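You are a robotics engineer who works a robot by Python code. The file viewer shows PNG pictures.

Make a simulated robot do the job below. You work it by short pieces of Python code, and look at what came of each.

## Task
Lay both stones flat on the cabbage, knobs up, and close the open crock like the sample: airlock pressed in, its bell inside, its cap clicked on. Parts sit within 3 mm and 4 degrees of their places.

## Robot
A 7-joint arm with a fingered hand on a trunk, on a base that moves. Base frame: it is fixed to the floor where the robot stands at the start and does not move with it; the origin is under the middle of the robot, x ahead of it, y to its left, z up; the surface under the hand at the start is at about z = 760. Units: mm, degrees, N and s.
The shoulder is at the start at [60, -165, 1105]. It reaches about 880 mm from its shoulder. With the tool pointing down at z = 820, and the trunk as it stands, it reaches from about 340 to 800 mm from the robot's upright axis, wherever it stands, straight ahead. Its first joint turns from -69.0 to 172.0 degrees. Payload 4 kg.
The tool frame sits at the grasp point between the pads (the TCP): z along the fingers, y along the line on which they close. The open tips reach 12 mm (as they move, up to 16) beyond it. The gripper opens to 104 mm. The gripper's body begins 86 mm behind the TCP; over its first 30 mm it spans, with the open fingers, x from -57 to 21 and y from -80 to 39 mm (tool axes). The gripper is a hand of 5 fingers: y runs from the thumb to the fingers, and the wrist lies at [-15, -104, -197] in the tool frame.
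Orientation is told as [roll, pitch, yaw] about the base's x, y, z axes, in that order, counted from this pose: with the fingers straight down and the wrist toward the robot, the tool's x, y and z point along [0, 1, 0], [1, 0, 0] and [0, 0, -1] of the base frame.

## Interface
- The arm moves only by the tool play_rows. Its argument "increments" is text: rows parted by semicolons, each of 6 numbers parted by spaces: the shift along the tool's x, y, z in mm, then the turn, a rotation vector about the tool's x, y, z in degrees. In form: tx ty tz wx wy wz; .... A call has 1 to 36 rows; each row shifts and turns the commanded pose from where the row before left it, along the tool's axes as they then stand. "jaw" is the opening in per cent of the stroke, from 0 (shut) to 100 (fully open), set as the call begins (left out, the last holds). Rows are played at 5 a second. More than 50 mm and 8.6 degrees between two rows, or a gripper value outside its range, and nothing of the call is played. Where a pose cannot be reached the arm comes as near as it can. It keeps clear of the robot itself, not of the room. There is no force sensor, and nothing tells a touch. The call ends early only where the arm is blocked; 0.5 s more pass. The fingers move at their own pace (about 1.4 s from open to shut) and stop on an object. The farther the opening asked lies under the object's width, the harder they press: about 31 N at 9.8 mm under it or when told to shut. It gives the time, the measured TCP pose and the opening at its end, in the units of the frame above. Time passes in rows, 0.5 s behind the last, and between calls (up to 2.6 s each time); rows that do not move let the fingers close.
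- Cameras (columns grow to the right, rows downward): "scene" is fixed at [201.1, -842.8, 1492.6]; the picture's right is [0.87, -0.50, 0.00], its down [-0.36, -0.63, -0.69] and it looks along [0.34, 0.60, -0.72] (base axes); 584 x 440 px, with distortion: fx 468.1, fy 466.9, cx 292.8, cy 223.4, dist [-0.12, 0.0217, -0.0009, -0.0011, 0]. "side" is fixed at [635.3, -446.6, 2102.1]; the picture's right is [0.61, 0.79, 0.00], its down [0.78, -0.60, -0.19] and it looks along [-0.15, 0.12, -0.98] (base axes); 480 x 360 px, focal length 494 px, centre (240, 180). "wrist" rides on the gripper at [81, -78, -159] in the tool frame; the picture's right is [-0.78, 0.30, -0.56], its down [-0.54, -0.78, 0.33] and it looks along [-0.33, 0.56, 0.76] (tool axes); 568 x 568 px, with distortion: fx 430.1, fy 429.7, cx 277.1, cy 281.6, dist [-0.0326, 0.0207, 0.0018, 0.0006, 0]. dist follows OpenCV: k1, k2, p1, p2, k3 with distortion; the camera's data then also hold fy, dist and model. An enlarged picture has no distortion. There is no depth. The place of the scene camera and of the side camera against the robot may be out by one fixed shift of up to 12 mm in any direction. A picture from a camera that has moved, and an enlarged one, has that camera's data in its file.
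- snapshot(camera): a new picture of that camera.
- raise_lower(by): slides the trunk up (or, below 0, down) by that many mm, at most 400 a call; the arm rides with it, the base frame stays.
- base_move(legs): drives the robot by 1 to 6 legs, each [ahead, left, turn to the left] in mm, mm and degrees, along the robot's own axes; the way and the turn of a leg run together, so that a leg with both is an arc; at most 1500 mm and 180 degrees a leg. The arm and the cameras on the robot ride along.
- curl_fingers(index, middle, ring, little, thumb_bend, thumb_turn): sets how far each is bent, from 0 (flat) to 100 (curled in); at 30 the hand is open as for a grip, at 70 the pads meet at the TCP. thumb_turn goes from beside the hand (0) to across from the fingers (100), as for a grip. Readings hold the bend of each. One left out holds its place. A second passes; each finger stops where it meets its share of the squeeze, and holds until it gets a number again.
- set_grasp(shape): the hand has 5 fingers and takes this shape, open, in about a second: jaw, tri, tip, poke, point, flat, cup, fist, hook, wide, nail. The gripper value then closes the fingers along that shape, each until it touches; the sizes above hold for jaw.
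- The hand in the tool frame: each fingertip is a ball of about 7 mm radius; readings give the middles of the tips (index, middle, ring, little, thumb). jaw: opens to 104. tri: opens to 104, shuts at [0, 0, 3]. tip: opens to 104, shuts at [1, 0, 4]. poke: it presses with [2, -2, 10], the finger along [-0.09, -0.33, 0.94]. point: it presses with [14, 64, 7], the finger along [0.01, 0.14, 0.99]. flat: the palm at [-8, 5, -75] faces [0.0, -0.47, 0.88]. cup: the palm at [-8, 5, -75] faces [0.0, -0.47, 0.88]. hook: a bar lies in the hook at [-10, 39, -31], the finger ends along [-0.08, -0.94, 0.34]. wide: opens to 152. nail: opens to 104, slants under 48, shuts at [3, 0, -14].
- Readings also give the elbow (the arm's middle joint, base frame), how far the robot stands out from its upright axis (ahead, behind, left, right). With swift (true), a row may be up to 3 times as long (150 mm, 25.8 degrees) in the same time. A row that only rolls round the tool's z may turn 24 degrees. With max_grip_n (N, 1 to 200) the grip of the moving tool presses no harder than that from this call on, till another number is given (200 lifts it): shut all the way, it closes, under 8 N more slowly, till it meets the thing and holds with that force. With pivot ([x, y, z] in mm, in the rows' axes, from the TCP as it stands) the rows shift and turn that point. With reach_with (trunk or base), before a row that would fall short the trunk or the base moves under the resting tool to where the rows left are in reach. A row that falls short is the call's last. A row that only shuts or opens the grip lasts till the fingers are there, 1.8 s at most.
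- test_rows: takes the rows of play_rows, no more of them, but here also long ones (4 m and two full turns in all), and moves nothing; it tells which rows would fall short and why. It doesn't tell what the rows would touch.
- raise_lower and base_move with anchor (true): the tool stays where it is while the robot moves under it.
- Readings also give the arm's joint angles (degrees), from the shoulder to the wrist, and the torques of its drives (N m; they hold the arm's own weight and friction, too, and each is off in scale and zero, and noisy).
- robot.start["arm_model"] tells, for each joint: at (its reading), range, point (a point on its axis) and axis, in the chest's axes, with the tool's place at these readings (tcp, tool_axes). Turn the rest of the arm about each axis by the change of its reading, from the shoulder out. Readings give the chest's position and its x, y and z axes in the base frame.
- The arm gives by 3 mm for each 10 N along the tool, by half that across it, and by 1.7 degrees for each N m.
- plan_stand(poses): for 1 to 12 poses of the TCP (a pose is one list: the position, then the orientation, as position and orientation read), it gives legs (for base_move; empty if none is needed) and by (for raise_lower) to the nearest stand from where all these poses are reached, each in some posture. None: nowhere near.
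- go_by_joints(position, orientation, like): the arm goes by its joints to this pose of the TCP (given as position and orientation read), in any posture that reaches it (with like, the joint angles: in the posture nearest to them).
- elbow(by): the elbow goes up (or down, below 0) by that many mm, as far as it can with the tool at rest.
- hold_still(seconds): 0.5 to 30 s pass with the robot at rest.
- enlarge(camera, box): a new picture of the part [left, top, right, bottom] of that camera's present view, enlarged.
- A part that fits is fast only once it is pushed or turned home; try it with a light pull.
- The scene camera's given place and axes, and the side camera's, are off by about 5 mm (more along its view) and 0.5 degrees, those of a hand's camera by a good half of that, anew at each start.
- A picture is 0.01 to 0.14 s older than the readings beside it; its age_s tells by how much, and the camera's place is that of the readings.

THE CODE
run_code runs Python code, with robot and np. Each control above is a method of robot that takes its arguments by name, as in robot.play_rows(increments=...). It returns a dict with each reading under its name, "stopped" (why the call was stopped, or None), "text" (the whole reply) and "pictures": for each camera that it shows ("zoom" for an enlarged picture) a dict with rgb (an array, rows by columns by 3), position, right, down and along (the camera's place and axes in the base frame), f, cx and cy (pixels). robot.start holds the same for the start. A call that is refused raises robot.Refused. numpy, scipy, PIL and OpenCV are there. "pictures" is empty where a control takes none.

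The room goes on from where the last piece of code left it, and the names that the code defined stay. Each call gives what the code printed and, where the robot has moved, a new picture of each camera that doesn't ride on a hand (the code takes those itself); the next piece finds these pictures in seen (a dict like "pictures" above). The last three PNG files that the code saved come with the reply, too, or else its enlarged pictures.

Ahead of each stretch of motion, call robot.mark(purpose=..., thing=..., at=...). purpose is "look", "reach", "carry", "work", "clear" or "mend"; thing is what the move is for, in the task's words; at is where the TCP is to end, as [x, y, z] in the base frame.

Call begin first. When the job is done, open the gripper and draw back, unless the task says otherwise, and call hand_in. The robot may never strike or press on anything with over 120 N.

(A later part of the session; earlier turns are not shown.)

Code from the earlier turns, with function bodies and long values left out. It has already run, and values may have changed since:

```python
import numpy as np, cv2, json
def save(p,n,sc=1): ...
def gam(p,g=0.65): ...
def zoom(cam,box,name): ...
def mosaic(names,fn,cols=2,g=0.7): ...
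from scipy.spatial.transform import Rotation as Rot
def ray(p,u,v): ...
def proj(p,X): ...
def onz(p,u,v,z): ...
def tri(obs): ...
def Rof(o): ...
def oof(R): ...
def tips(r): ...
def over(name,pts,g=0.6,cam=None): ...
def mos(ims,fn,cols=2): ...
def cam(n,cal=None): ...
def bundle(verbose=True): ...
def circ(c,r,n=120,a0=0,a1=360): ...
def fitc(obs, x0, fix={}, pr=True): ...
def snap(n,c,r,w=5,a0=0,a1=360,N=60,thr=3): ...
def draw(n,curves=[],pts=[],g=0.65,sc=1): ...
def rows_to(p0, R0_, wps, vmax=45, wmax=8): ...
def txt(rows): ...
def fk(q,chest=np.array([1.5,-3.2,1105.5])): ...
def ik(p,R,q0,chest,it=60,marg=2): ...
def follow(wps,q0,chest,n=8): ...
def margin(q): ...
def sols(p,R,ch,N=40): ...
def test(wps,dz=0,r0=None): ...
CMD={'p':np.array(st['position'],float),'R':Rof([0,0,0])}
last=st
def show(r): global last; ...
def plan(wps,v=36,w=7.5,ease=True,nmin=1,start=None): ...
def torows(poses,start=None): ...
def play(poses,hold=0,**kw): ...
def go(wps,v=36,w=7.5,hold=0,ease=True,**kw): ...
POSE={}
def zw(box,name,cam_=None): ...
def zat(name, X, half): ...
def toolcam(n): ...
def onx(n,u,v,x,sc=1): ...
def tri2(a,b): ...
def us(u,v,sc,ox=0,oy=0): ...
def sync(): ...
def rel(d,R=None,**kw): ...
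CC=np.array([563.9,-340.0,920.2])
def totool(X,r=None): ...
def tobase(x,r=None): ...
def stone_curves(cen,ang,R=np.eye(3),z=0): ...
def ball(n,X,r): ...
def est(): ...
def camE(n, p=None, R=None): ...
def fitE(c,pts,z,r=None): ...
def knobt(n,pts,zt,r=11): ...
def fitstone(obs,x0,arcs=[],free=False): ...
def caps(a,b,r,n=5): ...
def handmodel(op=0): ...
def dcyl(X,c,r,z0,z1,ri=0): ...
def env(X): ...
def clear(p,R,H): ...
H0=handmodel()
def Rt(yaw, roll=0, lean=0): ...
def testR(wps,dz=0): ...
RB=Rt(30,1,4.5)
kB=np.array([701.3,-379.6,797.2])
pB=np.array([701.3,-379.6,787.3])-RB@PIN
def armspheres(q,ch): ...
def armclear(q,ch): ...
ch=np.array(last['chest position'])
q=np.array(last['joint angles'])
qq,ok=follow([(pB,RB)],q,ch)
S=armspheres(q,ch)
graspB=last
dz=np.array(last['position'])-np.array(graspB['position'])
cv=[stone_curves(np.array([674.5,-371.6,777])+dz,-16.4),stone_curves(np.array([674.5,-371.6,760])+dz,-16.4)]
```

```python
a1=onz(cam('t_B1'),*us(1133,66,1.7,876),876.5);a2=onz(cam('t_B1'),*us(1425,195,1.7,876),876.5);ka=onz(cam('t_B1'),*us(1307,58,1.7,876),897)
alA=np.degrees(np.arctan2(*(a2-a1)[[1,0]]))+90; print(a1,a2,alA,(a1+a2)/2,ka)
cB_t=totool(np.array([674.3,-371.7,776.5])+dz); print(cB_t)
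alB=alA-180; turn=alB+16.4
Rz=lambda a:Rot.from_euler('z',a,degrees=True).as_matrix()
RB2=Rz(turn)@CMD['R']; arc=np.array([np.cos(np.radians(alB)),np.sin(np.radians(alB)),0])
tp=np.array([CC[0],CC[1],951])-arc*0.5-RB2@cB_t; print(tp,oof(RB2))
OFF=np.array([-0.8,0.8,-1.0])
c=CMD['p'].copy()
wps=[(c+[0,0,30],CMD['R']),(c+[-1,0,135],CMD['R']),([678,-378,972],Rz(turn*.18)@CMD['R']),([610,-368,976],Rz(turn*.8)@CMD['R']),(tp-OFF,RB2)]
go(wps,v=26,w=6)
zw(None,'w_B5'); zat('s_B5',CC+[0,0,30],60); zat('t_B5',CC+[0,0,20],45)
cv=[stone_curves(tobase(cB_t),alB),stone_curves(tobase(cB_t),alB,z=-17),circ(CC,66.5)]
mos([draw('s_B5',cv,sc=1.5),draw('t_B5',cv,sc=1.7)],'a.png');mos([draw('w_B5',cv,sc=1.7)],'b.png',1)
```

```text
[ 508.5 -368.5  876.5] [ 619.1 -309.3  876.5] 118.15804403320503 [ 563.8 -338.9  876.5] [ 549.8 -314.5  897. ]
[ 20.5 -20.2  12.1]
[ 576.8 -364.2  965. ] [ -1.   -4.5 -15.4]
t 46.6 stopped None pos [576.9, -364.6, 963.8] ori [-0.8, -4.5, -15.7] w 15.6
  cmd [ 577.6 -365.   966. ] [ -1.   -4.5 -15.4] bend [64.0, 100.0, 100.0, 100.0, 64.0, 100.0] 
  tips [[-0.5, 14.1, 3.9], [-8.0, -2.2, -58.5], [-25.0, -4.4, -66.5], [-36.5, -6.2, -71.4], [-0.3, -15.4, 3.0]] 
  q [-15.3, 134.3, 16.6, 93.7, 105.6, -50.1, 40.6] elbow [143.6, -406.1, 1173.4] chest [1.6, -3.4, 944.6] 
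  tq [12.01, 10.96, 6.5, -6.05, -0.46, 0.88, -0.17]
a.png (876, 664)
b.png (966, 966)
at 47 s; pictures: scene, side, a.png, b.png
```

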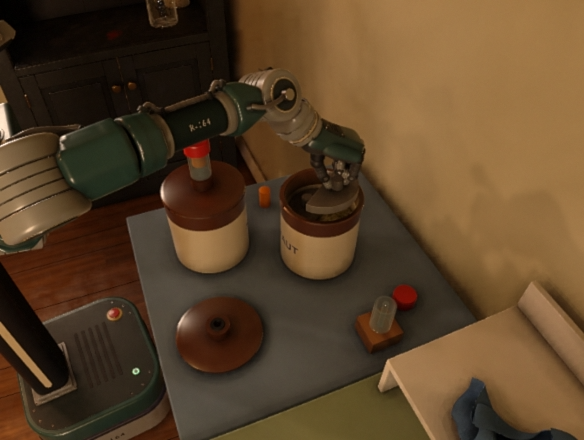

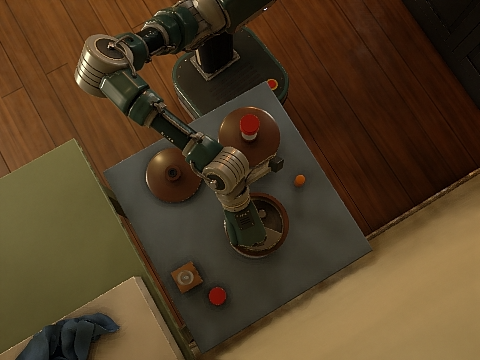

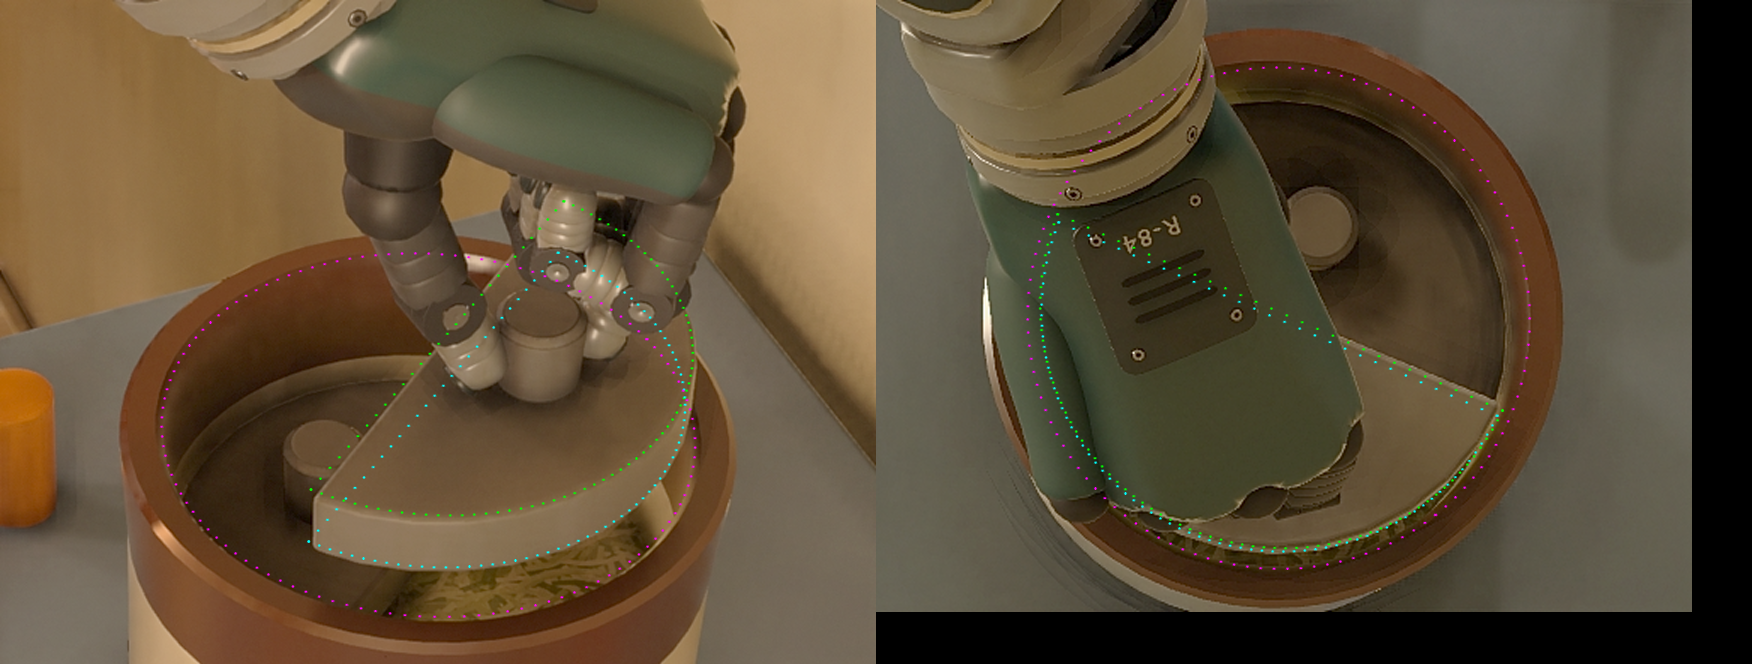

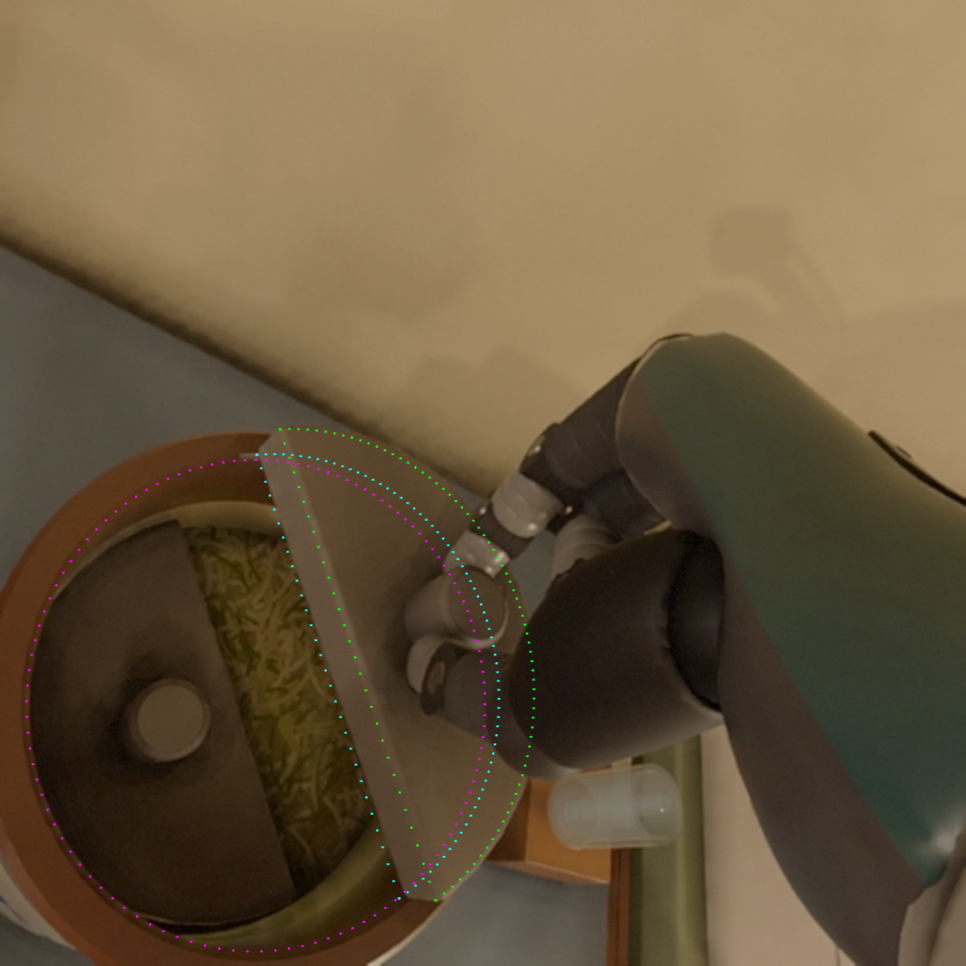

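```python
cs,ct,cw=cam('s_B5'),cam('t_B5'),cam('w_B5')
obs=[('c-',cs,us(316,497,1.5)),('b-',cs,us(314,547,1.5)),('k',cs,us(541,313,1.5)),('c+',ct,us(1498,404,1.7,876))]
arcs=[(ct,0,us(1440,495,1.7,876)),(ct,0,us(1290,554,1.7,876)),(ct,0,us(1180,533,1.7,876)),(cs,0,us(695,355,1.5)),(cs,0,us(480,521,1.5)),(cs,-16.5,us(460,569,1.5))]
x=fitstone(obs,[564,-340,950,-62,0,0],arcs)
x2=fitstone(obs+[('c+',cw,us(281,429,1.7)),('b+',cw,us(258,450,1.7)),('c-',cw,us(438,902,1.7)),('b-',cw,us(404,897,1.7)),('k',cw,us(470,603,1.7))],x,arcs)
print('A by wrist',onz(cw,*us(176,520,1.7),876.5),onz(cw,*us(297,897,1.7),876.5),onz(cw,*us(170,719,1.7),897))
print(tobase(cB_t))
R=Rof(last['orientation']); print(clear(np.array(last['position'])+[0,0,-74],R,H0))
for nm,u,v,xx in [('lit PIP',641,312,-49),('lit DIP',558,272,-45)]: print(nm,onx('s_B5',u,v,xx,1.5))
# knuckle outline seen from above, at the height the knuckles have
for u,v in[(1280,518),(1340,503),(1357,450),(1240,518)]:
    X=onz(ct,*us(u,v,1.7,876),last['position'][2]+34); print(X,np.hypot(*(X-CC)[:2]),totool(X))
```

```text
stone [ 563.5 -341.2  951.1  -60.8    2.    -0.2] res [ 0.   0.1  0.3 -0.1  0.8  0.1  0.3  0.7  1.1  1.   0.8 -0.3  0.3 -0.4  0.3 -0. ]
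stone [ 563.6 -340.7  949.9  -60.8    1.2   -0.5] res [-0.1 -0.   0.1 -0.1  0.6  0.4  0.7  0.7 -0.  -0.   0.1  0.7  0.1 -0.9 -0.2 -0.6  1.   0.6  0.9  1.1  1.1 -0.   0.5 -0.4  0.2 -0.1]
A by wrist [ 618.6 -306.   876.5] [ 508.6 -368.7  876.5] [ 550.9 -314.2  897. ]
[ 563.9 -339.8  949.8]
{'crock': (3.3, [-26.0, 17.0, -39.0]), 'sample': (89.2, [85.0, -85.0, -168.0]), 'wall': (161.5, [4.0, 33.0, -33.0]), 'shelf': (229.8, [-44.0, 17.0, -84.0]), 'air': (144.9, [-41.0, 11.0, -45.0]), 'bell': (194.7, [0.0, -18.0, -2.0])}
lit PIP [-49.    7.3 -45.5]
lit DIP [-45.  -10.4 -58.6]
[ 608.1 -377.4  997.8] 57.88592366779849 [ -4.4  36.  -31.2]
[ 614.2 -363.5  997.8] 55.577050720324024 [ 10.7  38.2 -31.2]
[ 606.7 -352.2  997.8] 44.47240770050976 [ 19.6  27.9 -32.2]
[ 602.  -385.2  997.8] 59.10820607953512 [-13.4  32.3 -31.4]
at 47 s; pictures: none, as the robot has not moved
```

```python
c=CMD['p'].copy(); sh=np.array([0.1,0.8,0])
go([(c+sh+[0,0,-10],CMD['R']),(c+sh+[0,0,-74.5],CMD['R'])],v=10)
zw([0,130,400,530],'w_B6'); zat('s_B6',CC+[0,0,10],60); zat('t_B6',CC+[0,0,20],45)
cv=[stone_curves(np.array([563.9,-340,876.5]),-61),circ(CC,66.5)]
mos([draw('s_B6',cv,sc=1.5),draw('t_B6',cv,sc=1.7)],'a.png');mos([draw('w_B6',cv,sc=1.7,g=0.5)],'b.png',1)
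```

```text
t 48.8 stopped None pos [574.0, -362.9, 890.8] ori [-0.8, -4.4, -15.6] w 15.3
  cmd [ 577.7 -364.2  891.5] [ -1.   -4.5 -15.4] bend [64.0, 100.0, 100.0, 100.0, 64.0, 100.0] 
  tips [[0.1, 14.6, 4.0], [-8.0, -2.2, -58.5], [-25.0, -4.4, -66.5], [-36.5, -6.2, -71.4], [-0.3, -15.4, 3.0]] 
  q [-18.4, 132.7, 11.9, 100.7, 95.8, -42.0, 50.5] elbow [154.7, -410.8, 1160.2] chest [1.5, -3.3, 944.7] 
  tq [10.85, 9.38, 5.73, -4.84, -0.36, 0.51, -0.18]
a.png (876, 664)
b.png (966, 966)
at 49 s; pictures: scene, side, a.png, b.png
```

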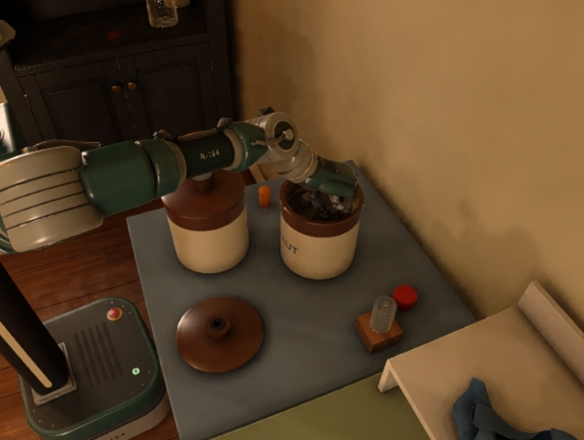

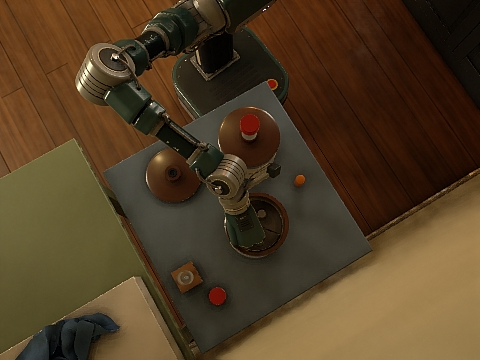

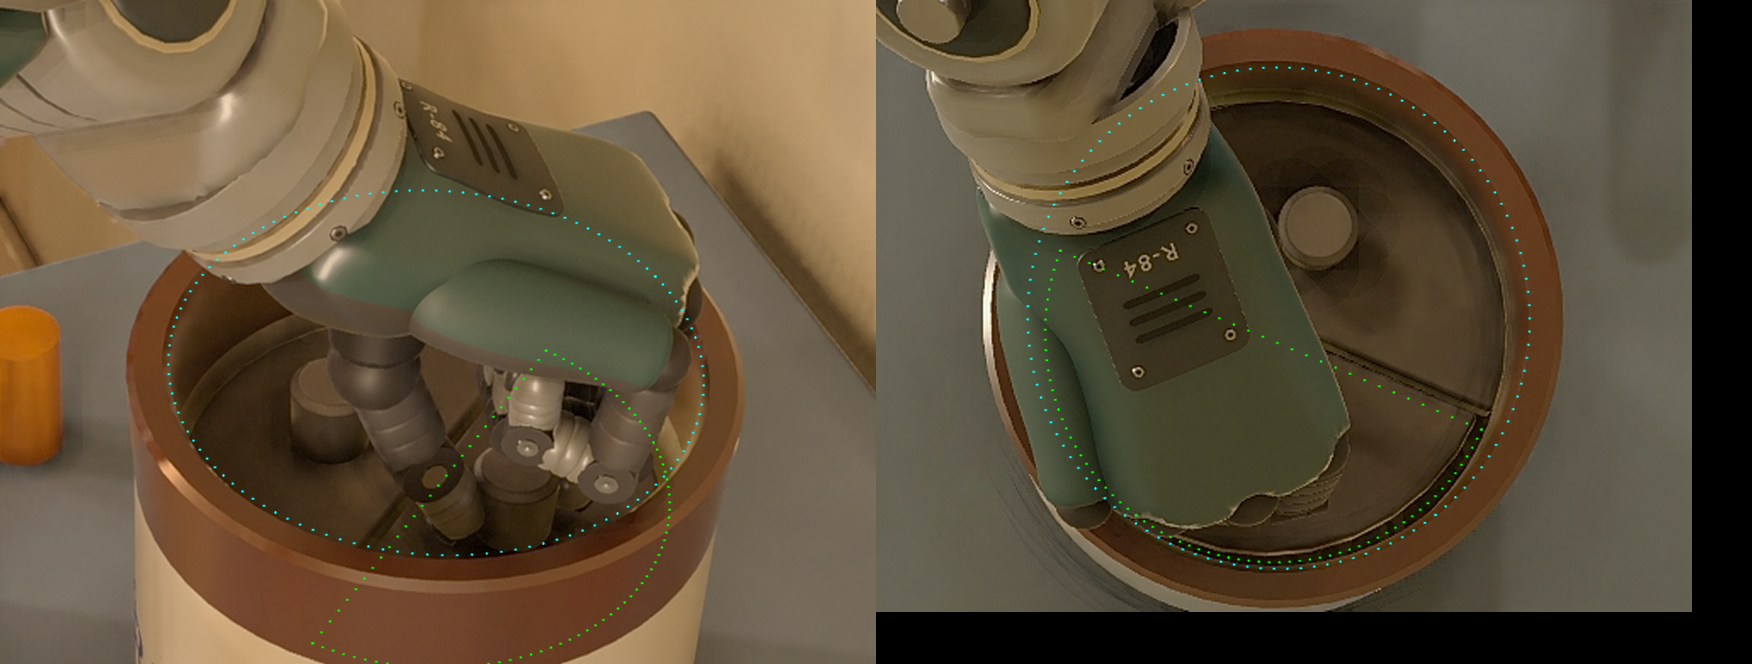

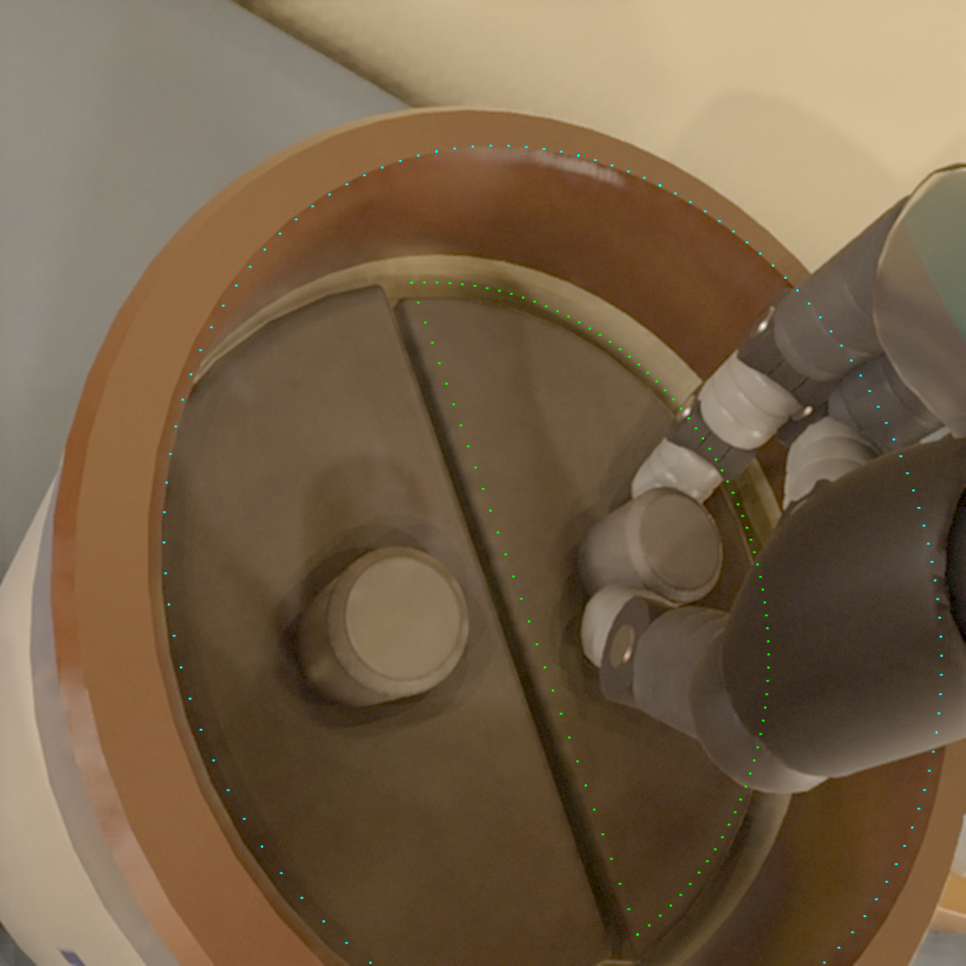

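```python
rel([2.0,-0.6,-0.5])
robot.mark(purpose='clear',thing='second stone',at=[570,-362,960])
show(robot.curl_fingers(index=57,thumb_bend=58))
c=CMD['p'].copy()
go([(c+[0,0,14],CMD['R']),(c+[-4,2,45],CMD['R']),(c+[-30,-8,80],CMD['R'])],v=22)
zw(None,'w_B7'); zat('s_B7',CC+[0,0,-10],56); zat('t_B7',CC+[0,0,-20],42)
cv=[stone_curves(np.array([563.9,-340,876.5]),-61),stone_curves(np.array([563.9,-340,876.5]),119),circ(CC,66.5)]
mos([draw('s_B7',cv,sc=1.5),draw('w_B7',cv,sc=1.6,g=0.5)],'a.png')
print(onz(cam('s_lid'),866-584,695-443,783),fitc({'s_lid':[(866-584,695-443),(835-584,684-443),(905-584,683-443)]},[308.8,-423.4,783,20],{0:308.8,1:-423.4,3:20.5}))
```

```text
t 49.5 stopped None pos [576.1, -363.7, 892.5] ori [-0.8, -4.4, -15.6] w 15.3
  cmd [ 579.7 -364.8  891. ] [ -1.   -4.5 -15.4] bend [64.0, 100.0, 100.0, 100.0, 64.0, 100.0] 
  tips [[0.7, 13.8, 3.8], [-8.0, -2.2, -58.5], [-25.0, -4.4, -66.5], [-36.5, -6.2, -71.4], [-0.3, -15.4, 3.0]] 
  q [-18.9, 132.7, 12.2, 100.2, 96.1, -42.0, 50.1] elbow [154.7, -412.6, 1158.6] chest [0.7, -2.9, 944.4] 
  tq [10.48, 9.22, 4.94, -4.63, -0.42, 0.51, -0.2]
t 50.5 stopped None pos [577.1, -363.0, 892.0] ori [-0.8, -4.4, -15.6] w 45.9
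  cmd [ 579.7 -364.8  891. ] [ -1.   -4.5 -15.4] bend [56.0, 100.0, 100.0, 100.0, 50.0, 100.0] 
  tips [[-1.6, 23.1, 4.3], [-8.0, -2.2, -58.5], [-25.0, -4.4, -66.5], [-36.5, -6.2, -71.4], [-3.2, -37.3, 2.5]] 
  q [-19.0, 132.7, 12.3, 100.0, 96.2, -42.0, 49.9] elbow [153.6, -413.3, 1158.6] chest [0.9, -2.8, 944.4] 
  tq [8.79, 9.24, 4.35, -3.69, -0.14, 0.09, -0.25]
t 52.1 stopped None pos [547.2, -373.9, 970.5] ori [-0.8, -4.5, -15.6] w 50.4
  cmd [ 549.7 -372.8  971. ] [ -1.   -4.5 -15.4] bend [56.0, 100.0, 100.0, 100.0, 48.0, 100.0] 
  tips [[5.8, 25.8, 4.2], [-8.0, -2.2, -58.5], [-25.0, -4.4, -66.5], [-36.5, -6.2, -71.4], [-2.7, -39.6, 1.9]] 
  q [-9.2, 130.8, 14.6, 97.8, 103.9, -53.0, 40.3] elbow [115.8, -415.8, 1166.0] chest [0.8, -3.2, 944.4] 
  tq [9.24, 10.95, 5.65, -4.93, -0.36, 0.58, -0.19]
a.png (909, 909)
[ 308.8 -423.4  779.6   20.5] rms 0.13 3
[ 297.5 -443.   783. ] [ 308.8 -423.4  779.6   20.5]
at 52 s; pictures: scene, side, a.png
```

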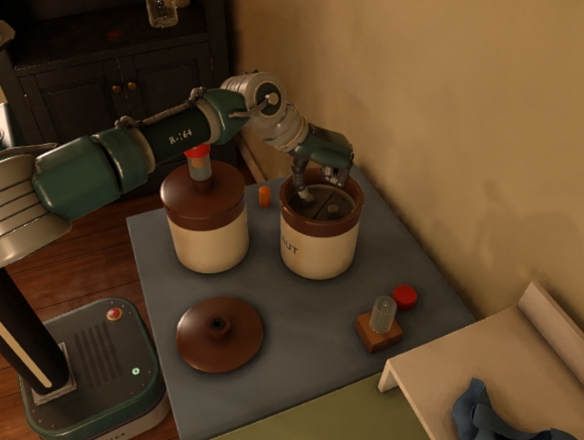

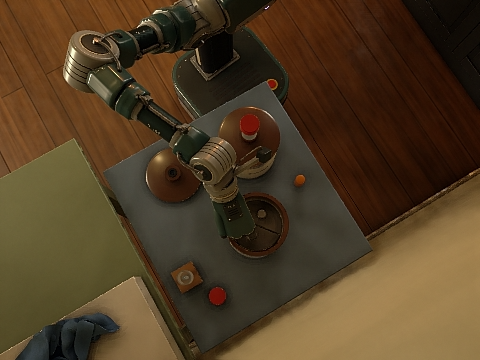

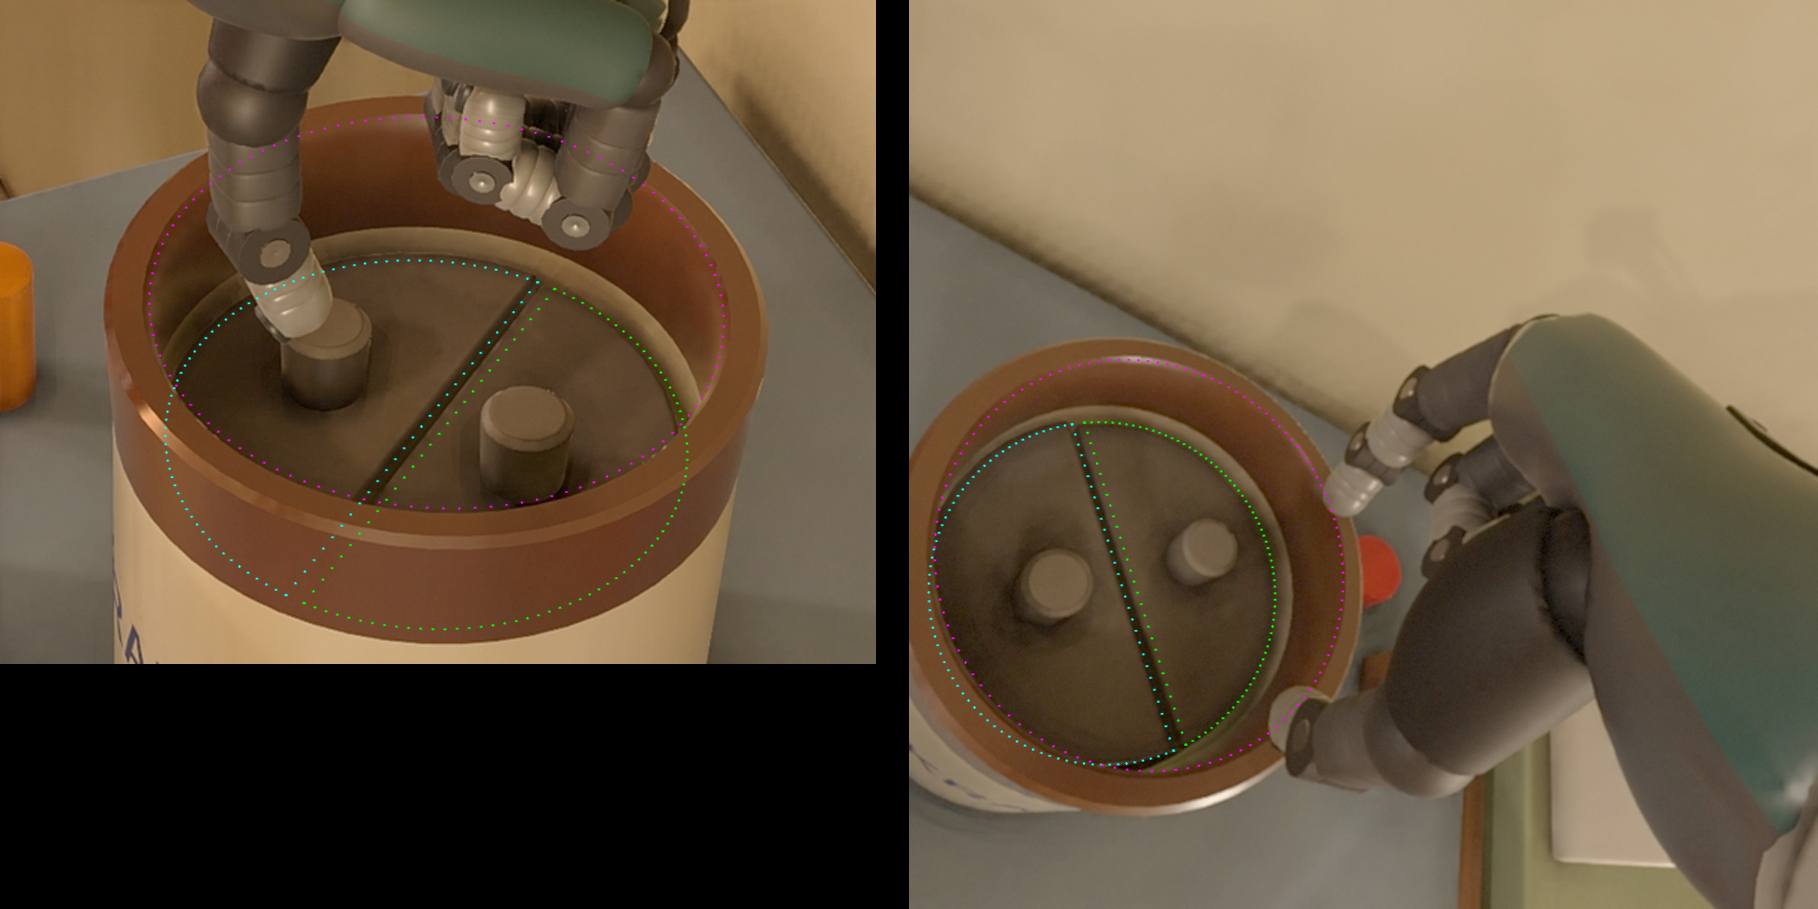

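```python
LID=np.array([308.8,-423.4,800.0]); RL=Rof([0,0,-10])
wps=[([440,-398,965],Rt(-13,0.5,2)),([330,-420,900],RL),(LID+[0,0,38],RL)]
def pathclear(poses,H,held=None,q=None):
    q=np.array(q if q is not None else last['joint angles']); ch=np.array(last['chest position']); best={}
    for p,R in poses:
        q,ok=ik(np.array(p),R,q,ch); a=armclear(q,ch); h=clear(p,R,H)
        for k in a:
            best['arm '+k]=min(best.get('arm '+k,999),a[k]); best['hand '+k]=min(best.get('hand '+k,999),h[k][0])
    print({k:v for k,v in best.items() if v<60},'q',q.round(0),'elbow',fk(q,ch)[2][3].round(0))
def trimodel(w):
    o=(w-16)/2; H=handmodel(o)
    return np.vstack([H,caps([-9,15+o,4],[-9,27+o*.85,-9],[7,9]),caps([-9,27+o*.85,-9],[-10,38+o*.6,-35],[9,11]),caps([9,15+o,4],[10,33+o*.6,-31],[7,11])])
pathclear(plan(wps),trimodel(80))
print(testR([(p,R) for p,R in wps]+[(LID+[0,0,-6],RL)]))
robot.mark(purpose='reach',thing='lid',at=[308.8,-423.4,794])
show(robot.set_grasp(shape='tri'))
go(wps,jaw=58)
zw(None,'w_L1'); zat('s_L1',LID+[0,0,20],70); zat('t_L1',CC+[0,0,-20],42); zat('s_L1c',CC+[0,0,-10],56)
cv=[circ(LID,21),circ([LID[0],LID[1],772.7],75.8)]
mos([draw('s_L1',cv,pts=tips(last),sc=1.4),draw('w_L1',cv,pts=tips(last),sc=1.6)],'a.png')
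cv=[stone_curves(np.array([563.9,-340,876.5]),-61),stone_curves(np.array([563.9,-340,876.5]),119),circ(CC,66.5)]
mos([draw('t_L1',cv,sc=1.8),draw('s_L1c',cv,sc=1.5)],'b.png')
```

```text
{'hand crock': 36.6} q [ 62. 130. -58. 132.  97. -51.  21.] elbow [-117. -437. 1049.]
ok
t 53.0 stopped None pos [548.4, -372.1, 970.1] ori [-0.8, -4.5, -15.6] w 95.9
  cmd [ 549.7 -372.8  971. ] [ -1.   -4.5 -15.4] bend [31.0, 34.0, 96.0, 98.0, 34.0, 98.0] 
  tips [[9.3, 57.1, 3.1], [-9.3, 53.5, 4.4], [-24.5, -6.9, -55.9], [-36.9, -8.1, -64.4], [0.4, -57.6, 2.1]] 
  q [-9.2, 130.9, 14.7, 97.8, 103.9, -53.0, 40.4] elbow [115.8, -415.8, 1166.0] chest [0.9, -3.2, 944.4] 
  tq [9.69, 10.86, 5.53, -4.71, -0.46, 0.7, -0.15]
t 56.5 stopped None pos [308.0, -419.9, 837.8] ori [0.4, 0.2, -10.3] w 60.6
  cmd [ 308.8 -423.4  838. ] [  0.   0. -10.] bend [47.0, 47.0, 95.0, 97.0, 47.0, 100.0] 
  tips [[8.4, 37.3, 4.4], [-8.9, 36.5, 3.9], [-24.5, -6.9, -55.9], [-35.8, -8.1, -62.4], [0.3, -38.3, 2.7]] 
  q [59.8, 131.1, -55.7, 132.9, 98.0, -49.6, 22.5] elbow [-116.7, -432.9, 1059.8] chest [-0.8, -3.5, 945.6] 
  tq [-1.32, 6.73, 5.41, -2.53, -0.31, 0.85, -0.1]
a.png (909, 909)
b.png (876, 664)
at 57 s; pictures: scene, side, a.png, b.png
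```

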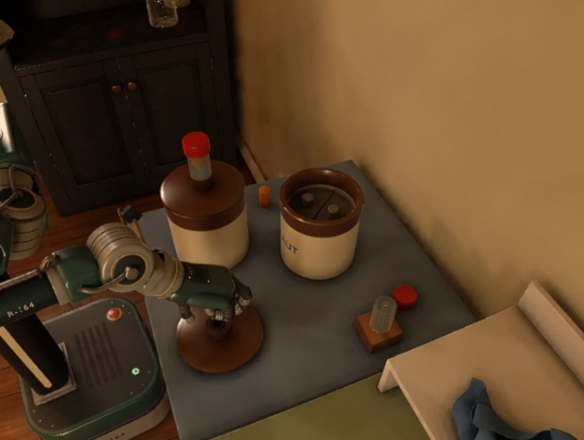

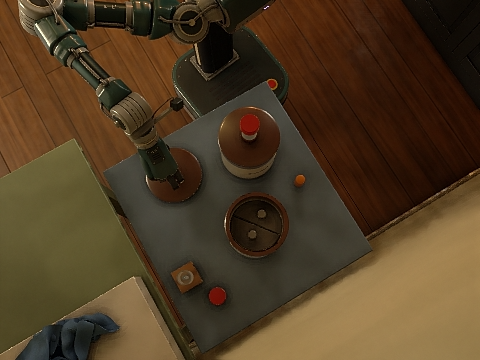

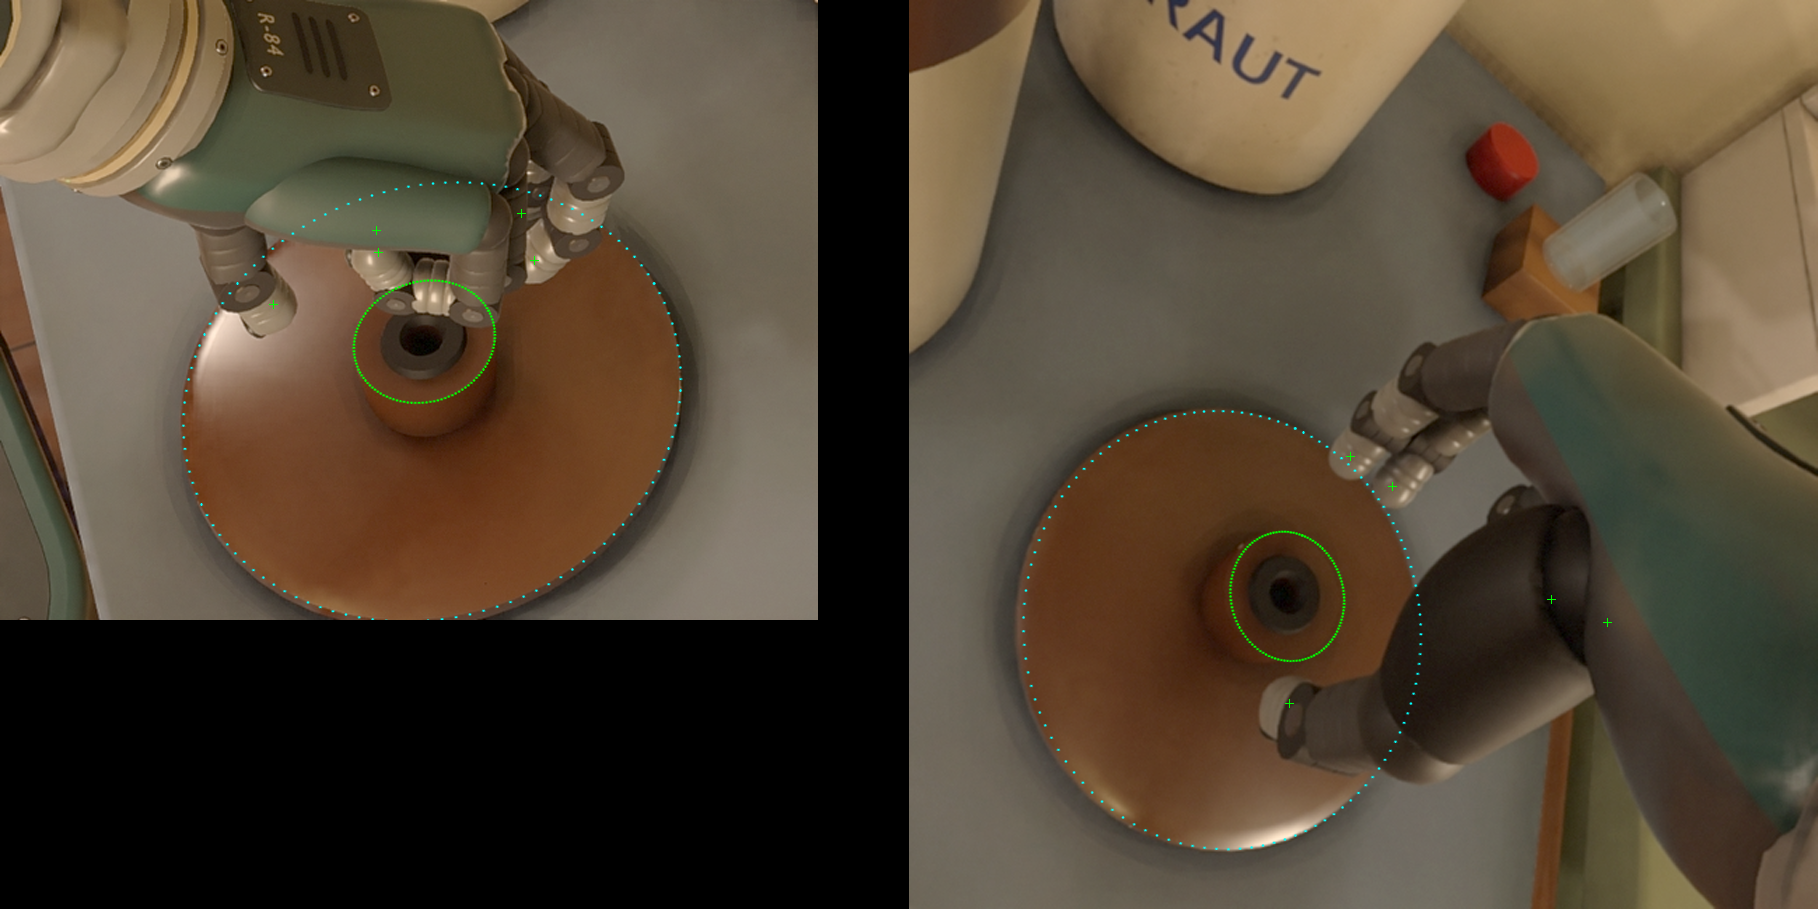

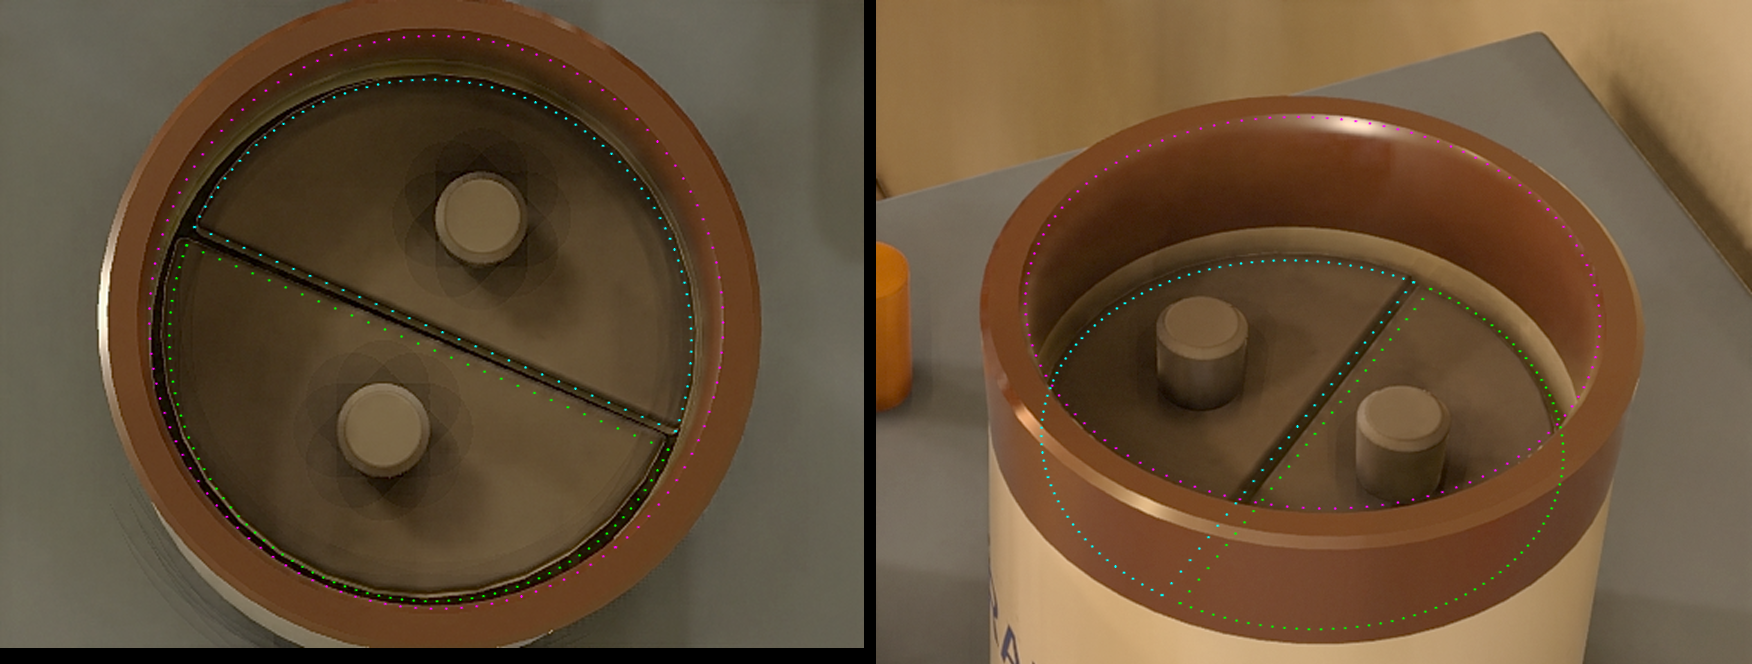

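```python
ct,cs=cam('t_L1'),cam('s_L1c')
for nm,a,b in[('A',(481,217),(1202,326)),('B',(384,429),(1402,417))]:
    print(nm,tri([(ct,*us(*a,1.8)),(cs,*us(*b,1.5,876))]))
fa=fitE(ct,[us(u,v,1.8) for u,v in[(195,228),(270,128),(430,74),(590,125),(695,320),(680,432)]],876.5)
fb=fitE(ct,[us(u,v,1.8) for u,v in[(178,240),(162,330),(235,505),(420,596),(570,556),(665,440)]],876.5)
fr=fitc({'t_L1':snap('t_L1',CC,67,8),'s_L1c':snap('s_L1c',CC,66.8,4,-20,130)},[*CC,66.5])
print(fa,fb)
zw([190,300,310,440],'w_L2')
g=fitE(toolcam('w_L1'),[us(u,v,1.6,909) for u,v in[(1249,592),(1283,554),(1319,595),(1286,634)]],838-801.5); print('grommet in tool',g, 'expected',totool([308.8,-423.4,801.5]))
```

```text
A (array([ 550.3, -314.6,  898. ]), [0.1, 0.1])
B (array([ 575.5, -363.6,  897.4]), [0.0, 0.0])
[ 563.  -339.5  921.5   66.5] rms 1.04 106
[ 563.8 -338.6  876.5   63.1] [ 561.9 -339.5  876.5   63.3]
grommet in tool [-1.5  0.5 36.5 12.9] expected [-3.6  1.5 36.3]
at 57 s; pictures: 302_zoom.png
```

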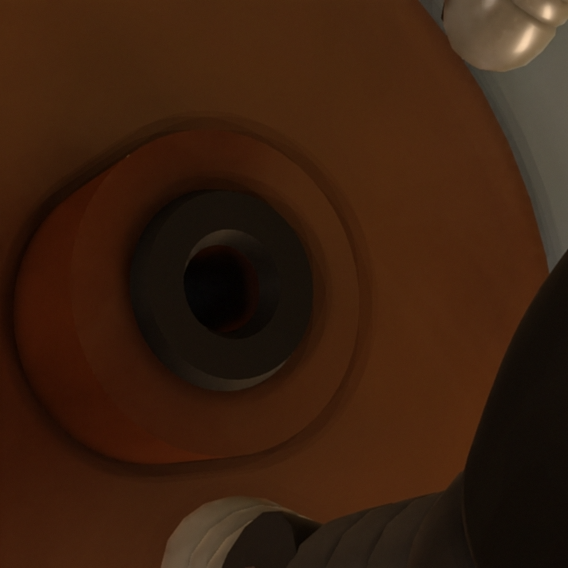

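```python
d=CMD['R']@np.array([-1.8,0.0,0])+[0,0,-45]
rel(d,v=16)
zw([150,230,390,470],'w_L3')
play([],hold=3,jaw=29)
graspL=last
zw([150,230,390,470],'w_L4')
robot.mark(purpose='carry',thing='lid',at=[563.7,-339.8,945])
rel([0,0,16],v=5.5,ease=False)
zw([150,230,390,470],'w_L5')
mos([draw(n,[ball(n,tips(POSE[n])[i],7) for i in(0,1,4)]+[circ(tobase([0,0.7,-7],POSE[n]),21)],g=0.5) for n in('w_L3','w_L4','w_L5')],'a.png',3)
```

```text
t 58.0 stopped None pos [304.9, -424.8, 793.4] ori [0.4, 0.2, -10.3] w 60.6
  cmd [ 308.5 -425.2  793. ] [  0.   0. -10.] bend [47.0, 47.0, 95.0, 97.0, 47.0, 100.0] 
  tips [[8.4, 37.3, 4.4], [-8.9, 36.5, 3.9], [-24.5, -6.9, -55.9], [-35.8, -8.1, -62.4], [0.3, -38.3, 2.7]] 
  q [58.8, 130.5, -64.6, 134.6, 89.6, -42.2, 25.3] elbow [-113.6, -434.9, 1059.7] chest [-0.9, -3.4, 945.6] 
  tq [-1.93, 5.94, 5.45, -2.24, -0.29, 0.84, -0.08]
t 59.7 stopped None pos [306.1, -424.6, 792.9] ori [0.4, 0.2, -10.4] w 33.5
  cmd [ 308.5 -425.2  793. ] [  0.   0. -10.] bend [56.0, 57.0, 100.0, 100.0, 56.0, 100.0] 
  tips [[8.9, 25.0, 4.3], [-8.8, 23.8, 4.2], [-24.6, -7.5, -63.3], [-36.0, -6.8, -69.4], [0.3, -24.2, 2.6]] 
  q [58.8, 130.5, -64.7, 134.6, 89.3, -42.1, 25.5] elbow [-112.6, -437.2, 1061.1] chest [-0.6, -3.6, 945.6] 
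  tq [-1.47, 6.53, 5.39, -1.64, -0.08, 0.6, -0.17]
t 60.8 stopped None pos [306.3, -423.9, 810.0] ori [0.4, 0.2, -10.4] w 34.2
  cmd [ 308.5 -425.2  809. ] [  0.   0. -10.] bend [57.0, 57.0, 100.0, 100.0, 56.0, 100.0] 
  tips [[9.0, 24.3, 4.5], [-8.8, 23.8, 4.2], [-25.8, -3.9, -66.4], [-37.6, -5.7, -70.1], [1.0, -24.5, 3.7]] 
  q [59.1, 131.0, -61.2, 133.9, 93.2, -44.8, 23.7] elbow [-115.8, -432.5, 1063.4] chest [-0.7, -3.8, 945.6] 
  tq [0.3, 7.22, 7.02, -3.19, -0.25, 1.37, -0.11]
a.png (568, 568)
at 61 s; pictures: scene, side, a.png
```

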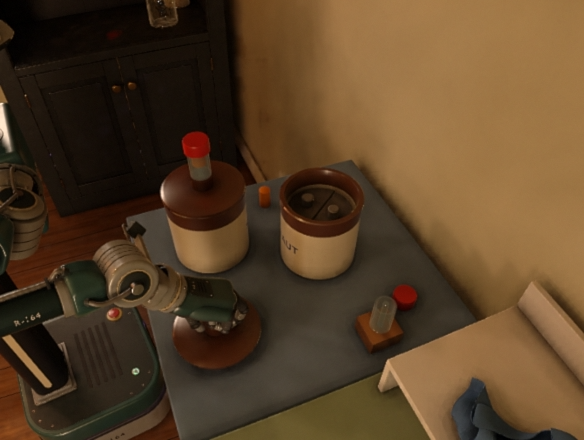

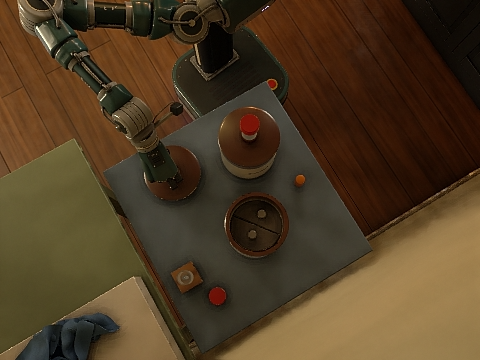

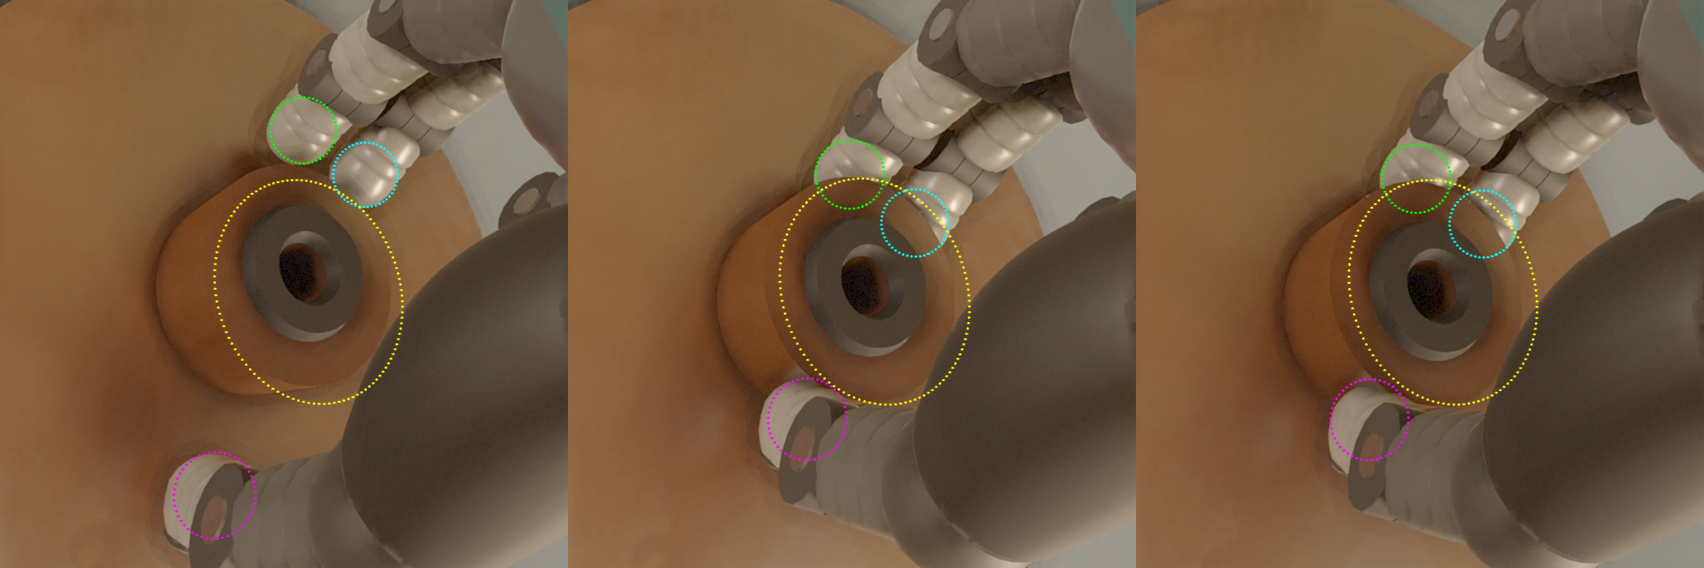

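```python
CC=np.array([563.6,-339.8,920.6])
c=CMD['p'].copy(); RL=CMD['R']
wps=[(c+[2,-1,40],RL),([345,-427,955],RL),([470,-385,985],RL),([564.5,-341.3,972],RL)]
pathclear(plan(wps),trimodel(34))
go(wps,v=30)
zw(None,'w_L6'); zat('s_L6',CC+[0,0,30],60); zat('t_L6',CC+[0,0,20],45)
lc=tobase([1,0.3,20.3]); print(lc)
cv=[circ(lc,75.8),circ(CC,76)]
mos([draw('s_L6',cv,sc=1.6),draw('t_L6',cv,sc=1.8)],'a.png');mos([draw('w_L6',cv,sc=1.7)],'b.png',1)
```

```text
{'hand crock': 49.6} q [-18. 133.  22.  91. 112. -56.  32.] elbow [ 147. -410. 1166.]
t 64.3 stopped None pos [564.0, -340.6, 970.4] ori [0.3, 0.2, -10.3] w 33.8
  cmd [ 564.5 -341.3  972. ] [  0.   0. -10.] bend [57.0, 57.0, 100.0, 100.0, 56.0, 100.0] 
  tips [[10.1, 24.0, 3.6], [-9.6, 23.1, 4.0], [-24.7, -4.1, -65.0], [-37.6, -5.7, -70.1], [1.0, -24.5, 3.7]] 
  q [-16.0, 133.8, 20.3, 92.6, 112.7, -54.7, 32.6] elbow [142.9, -406.4, 1171.1] chest [1.3, -3.4, 945.5] 
  tq [14.41, 10.3, 6.95, -5.97, -0.57, 1.29, -0.04]
[ 564.4 -339.6  950.1]
a.png (934, 709)
b.png (966, 966)
at 64 s; pictures: scene, side, a.png, b.png
```

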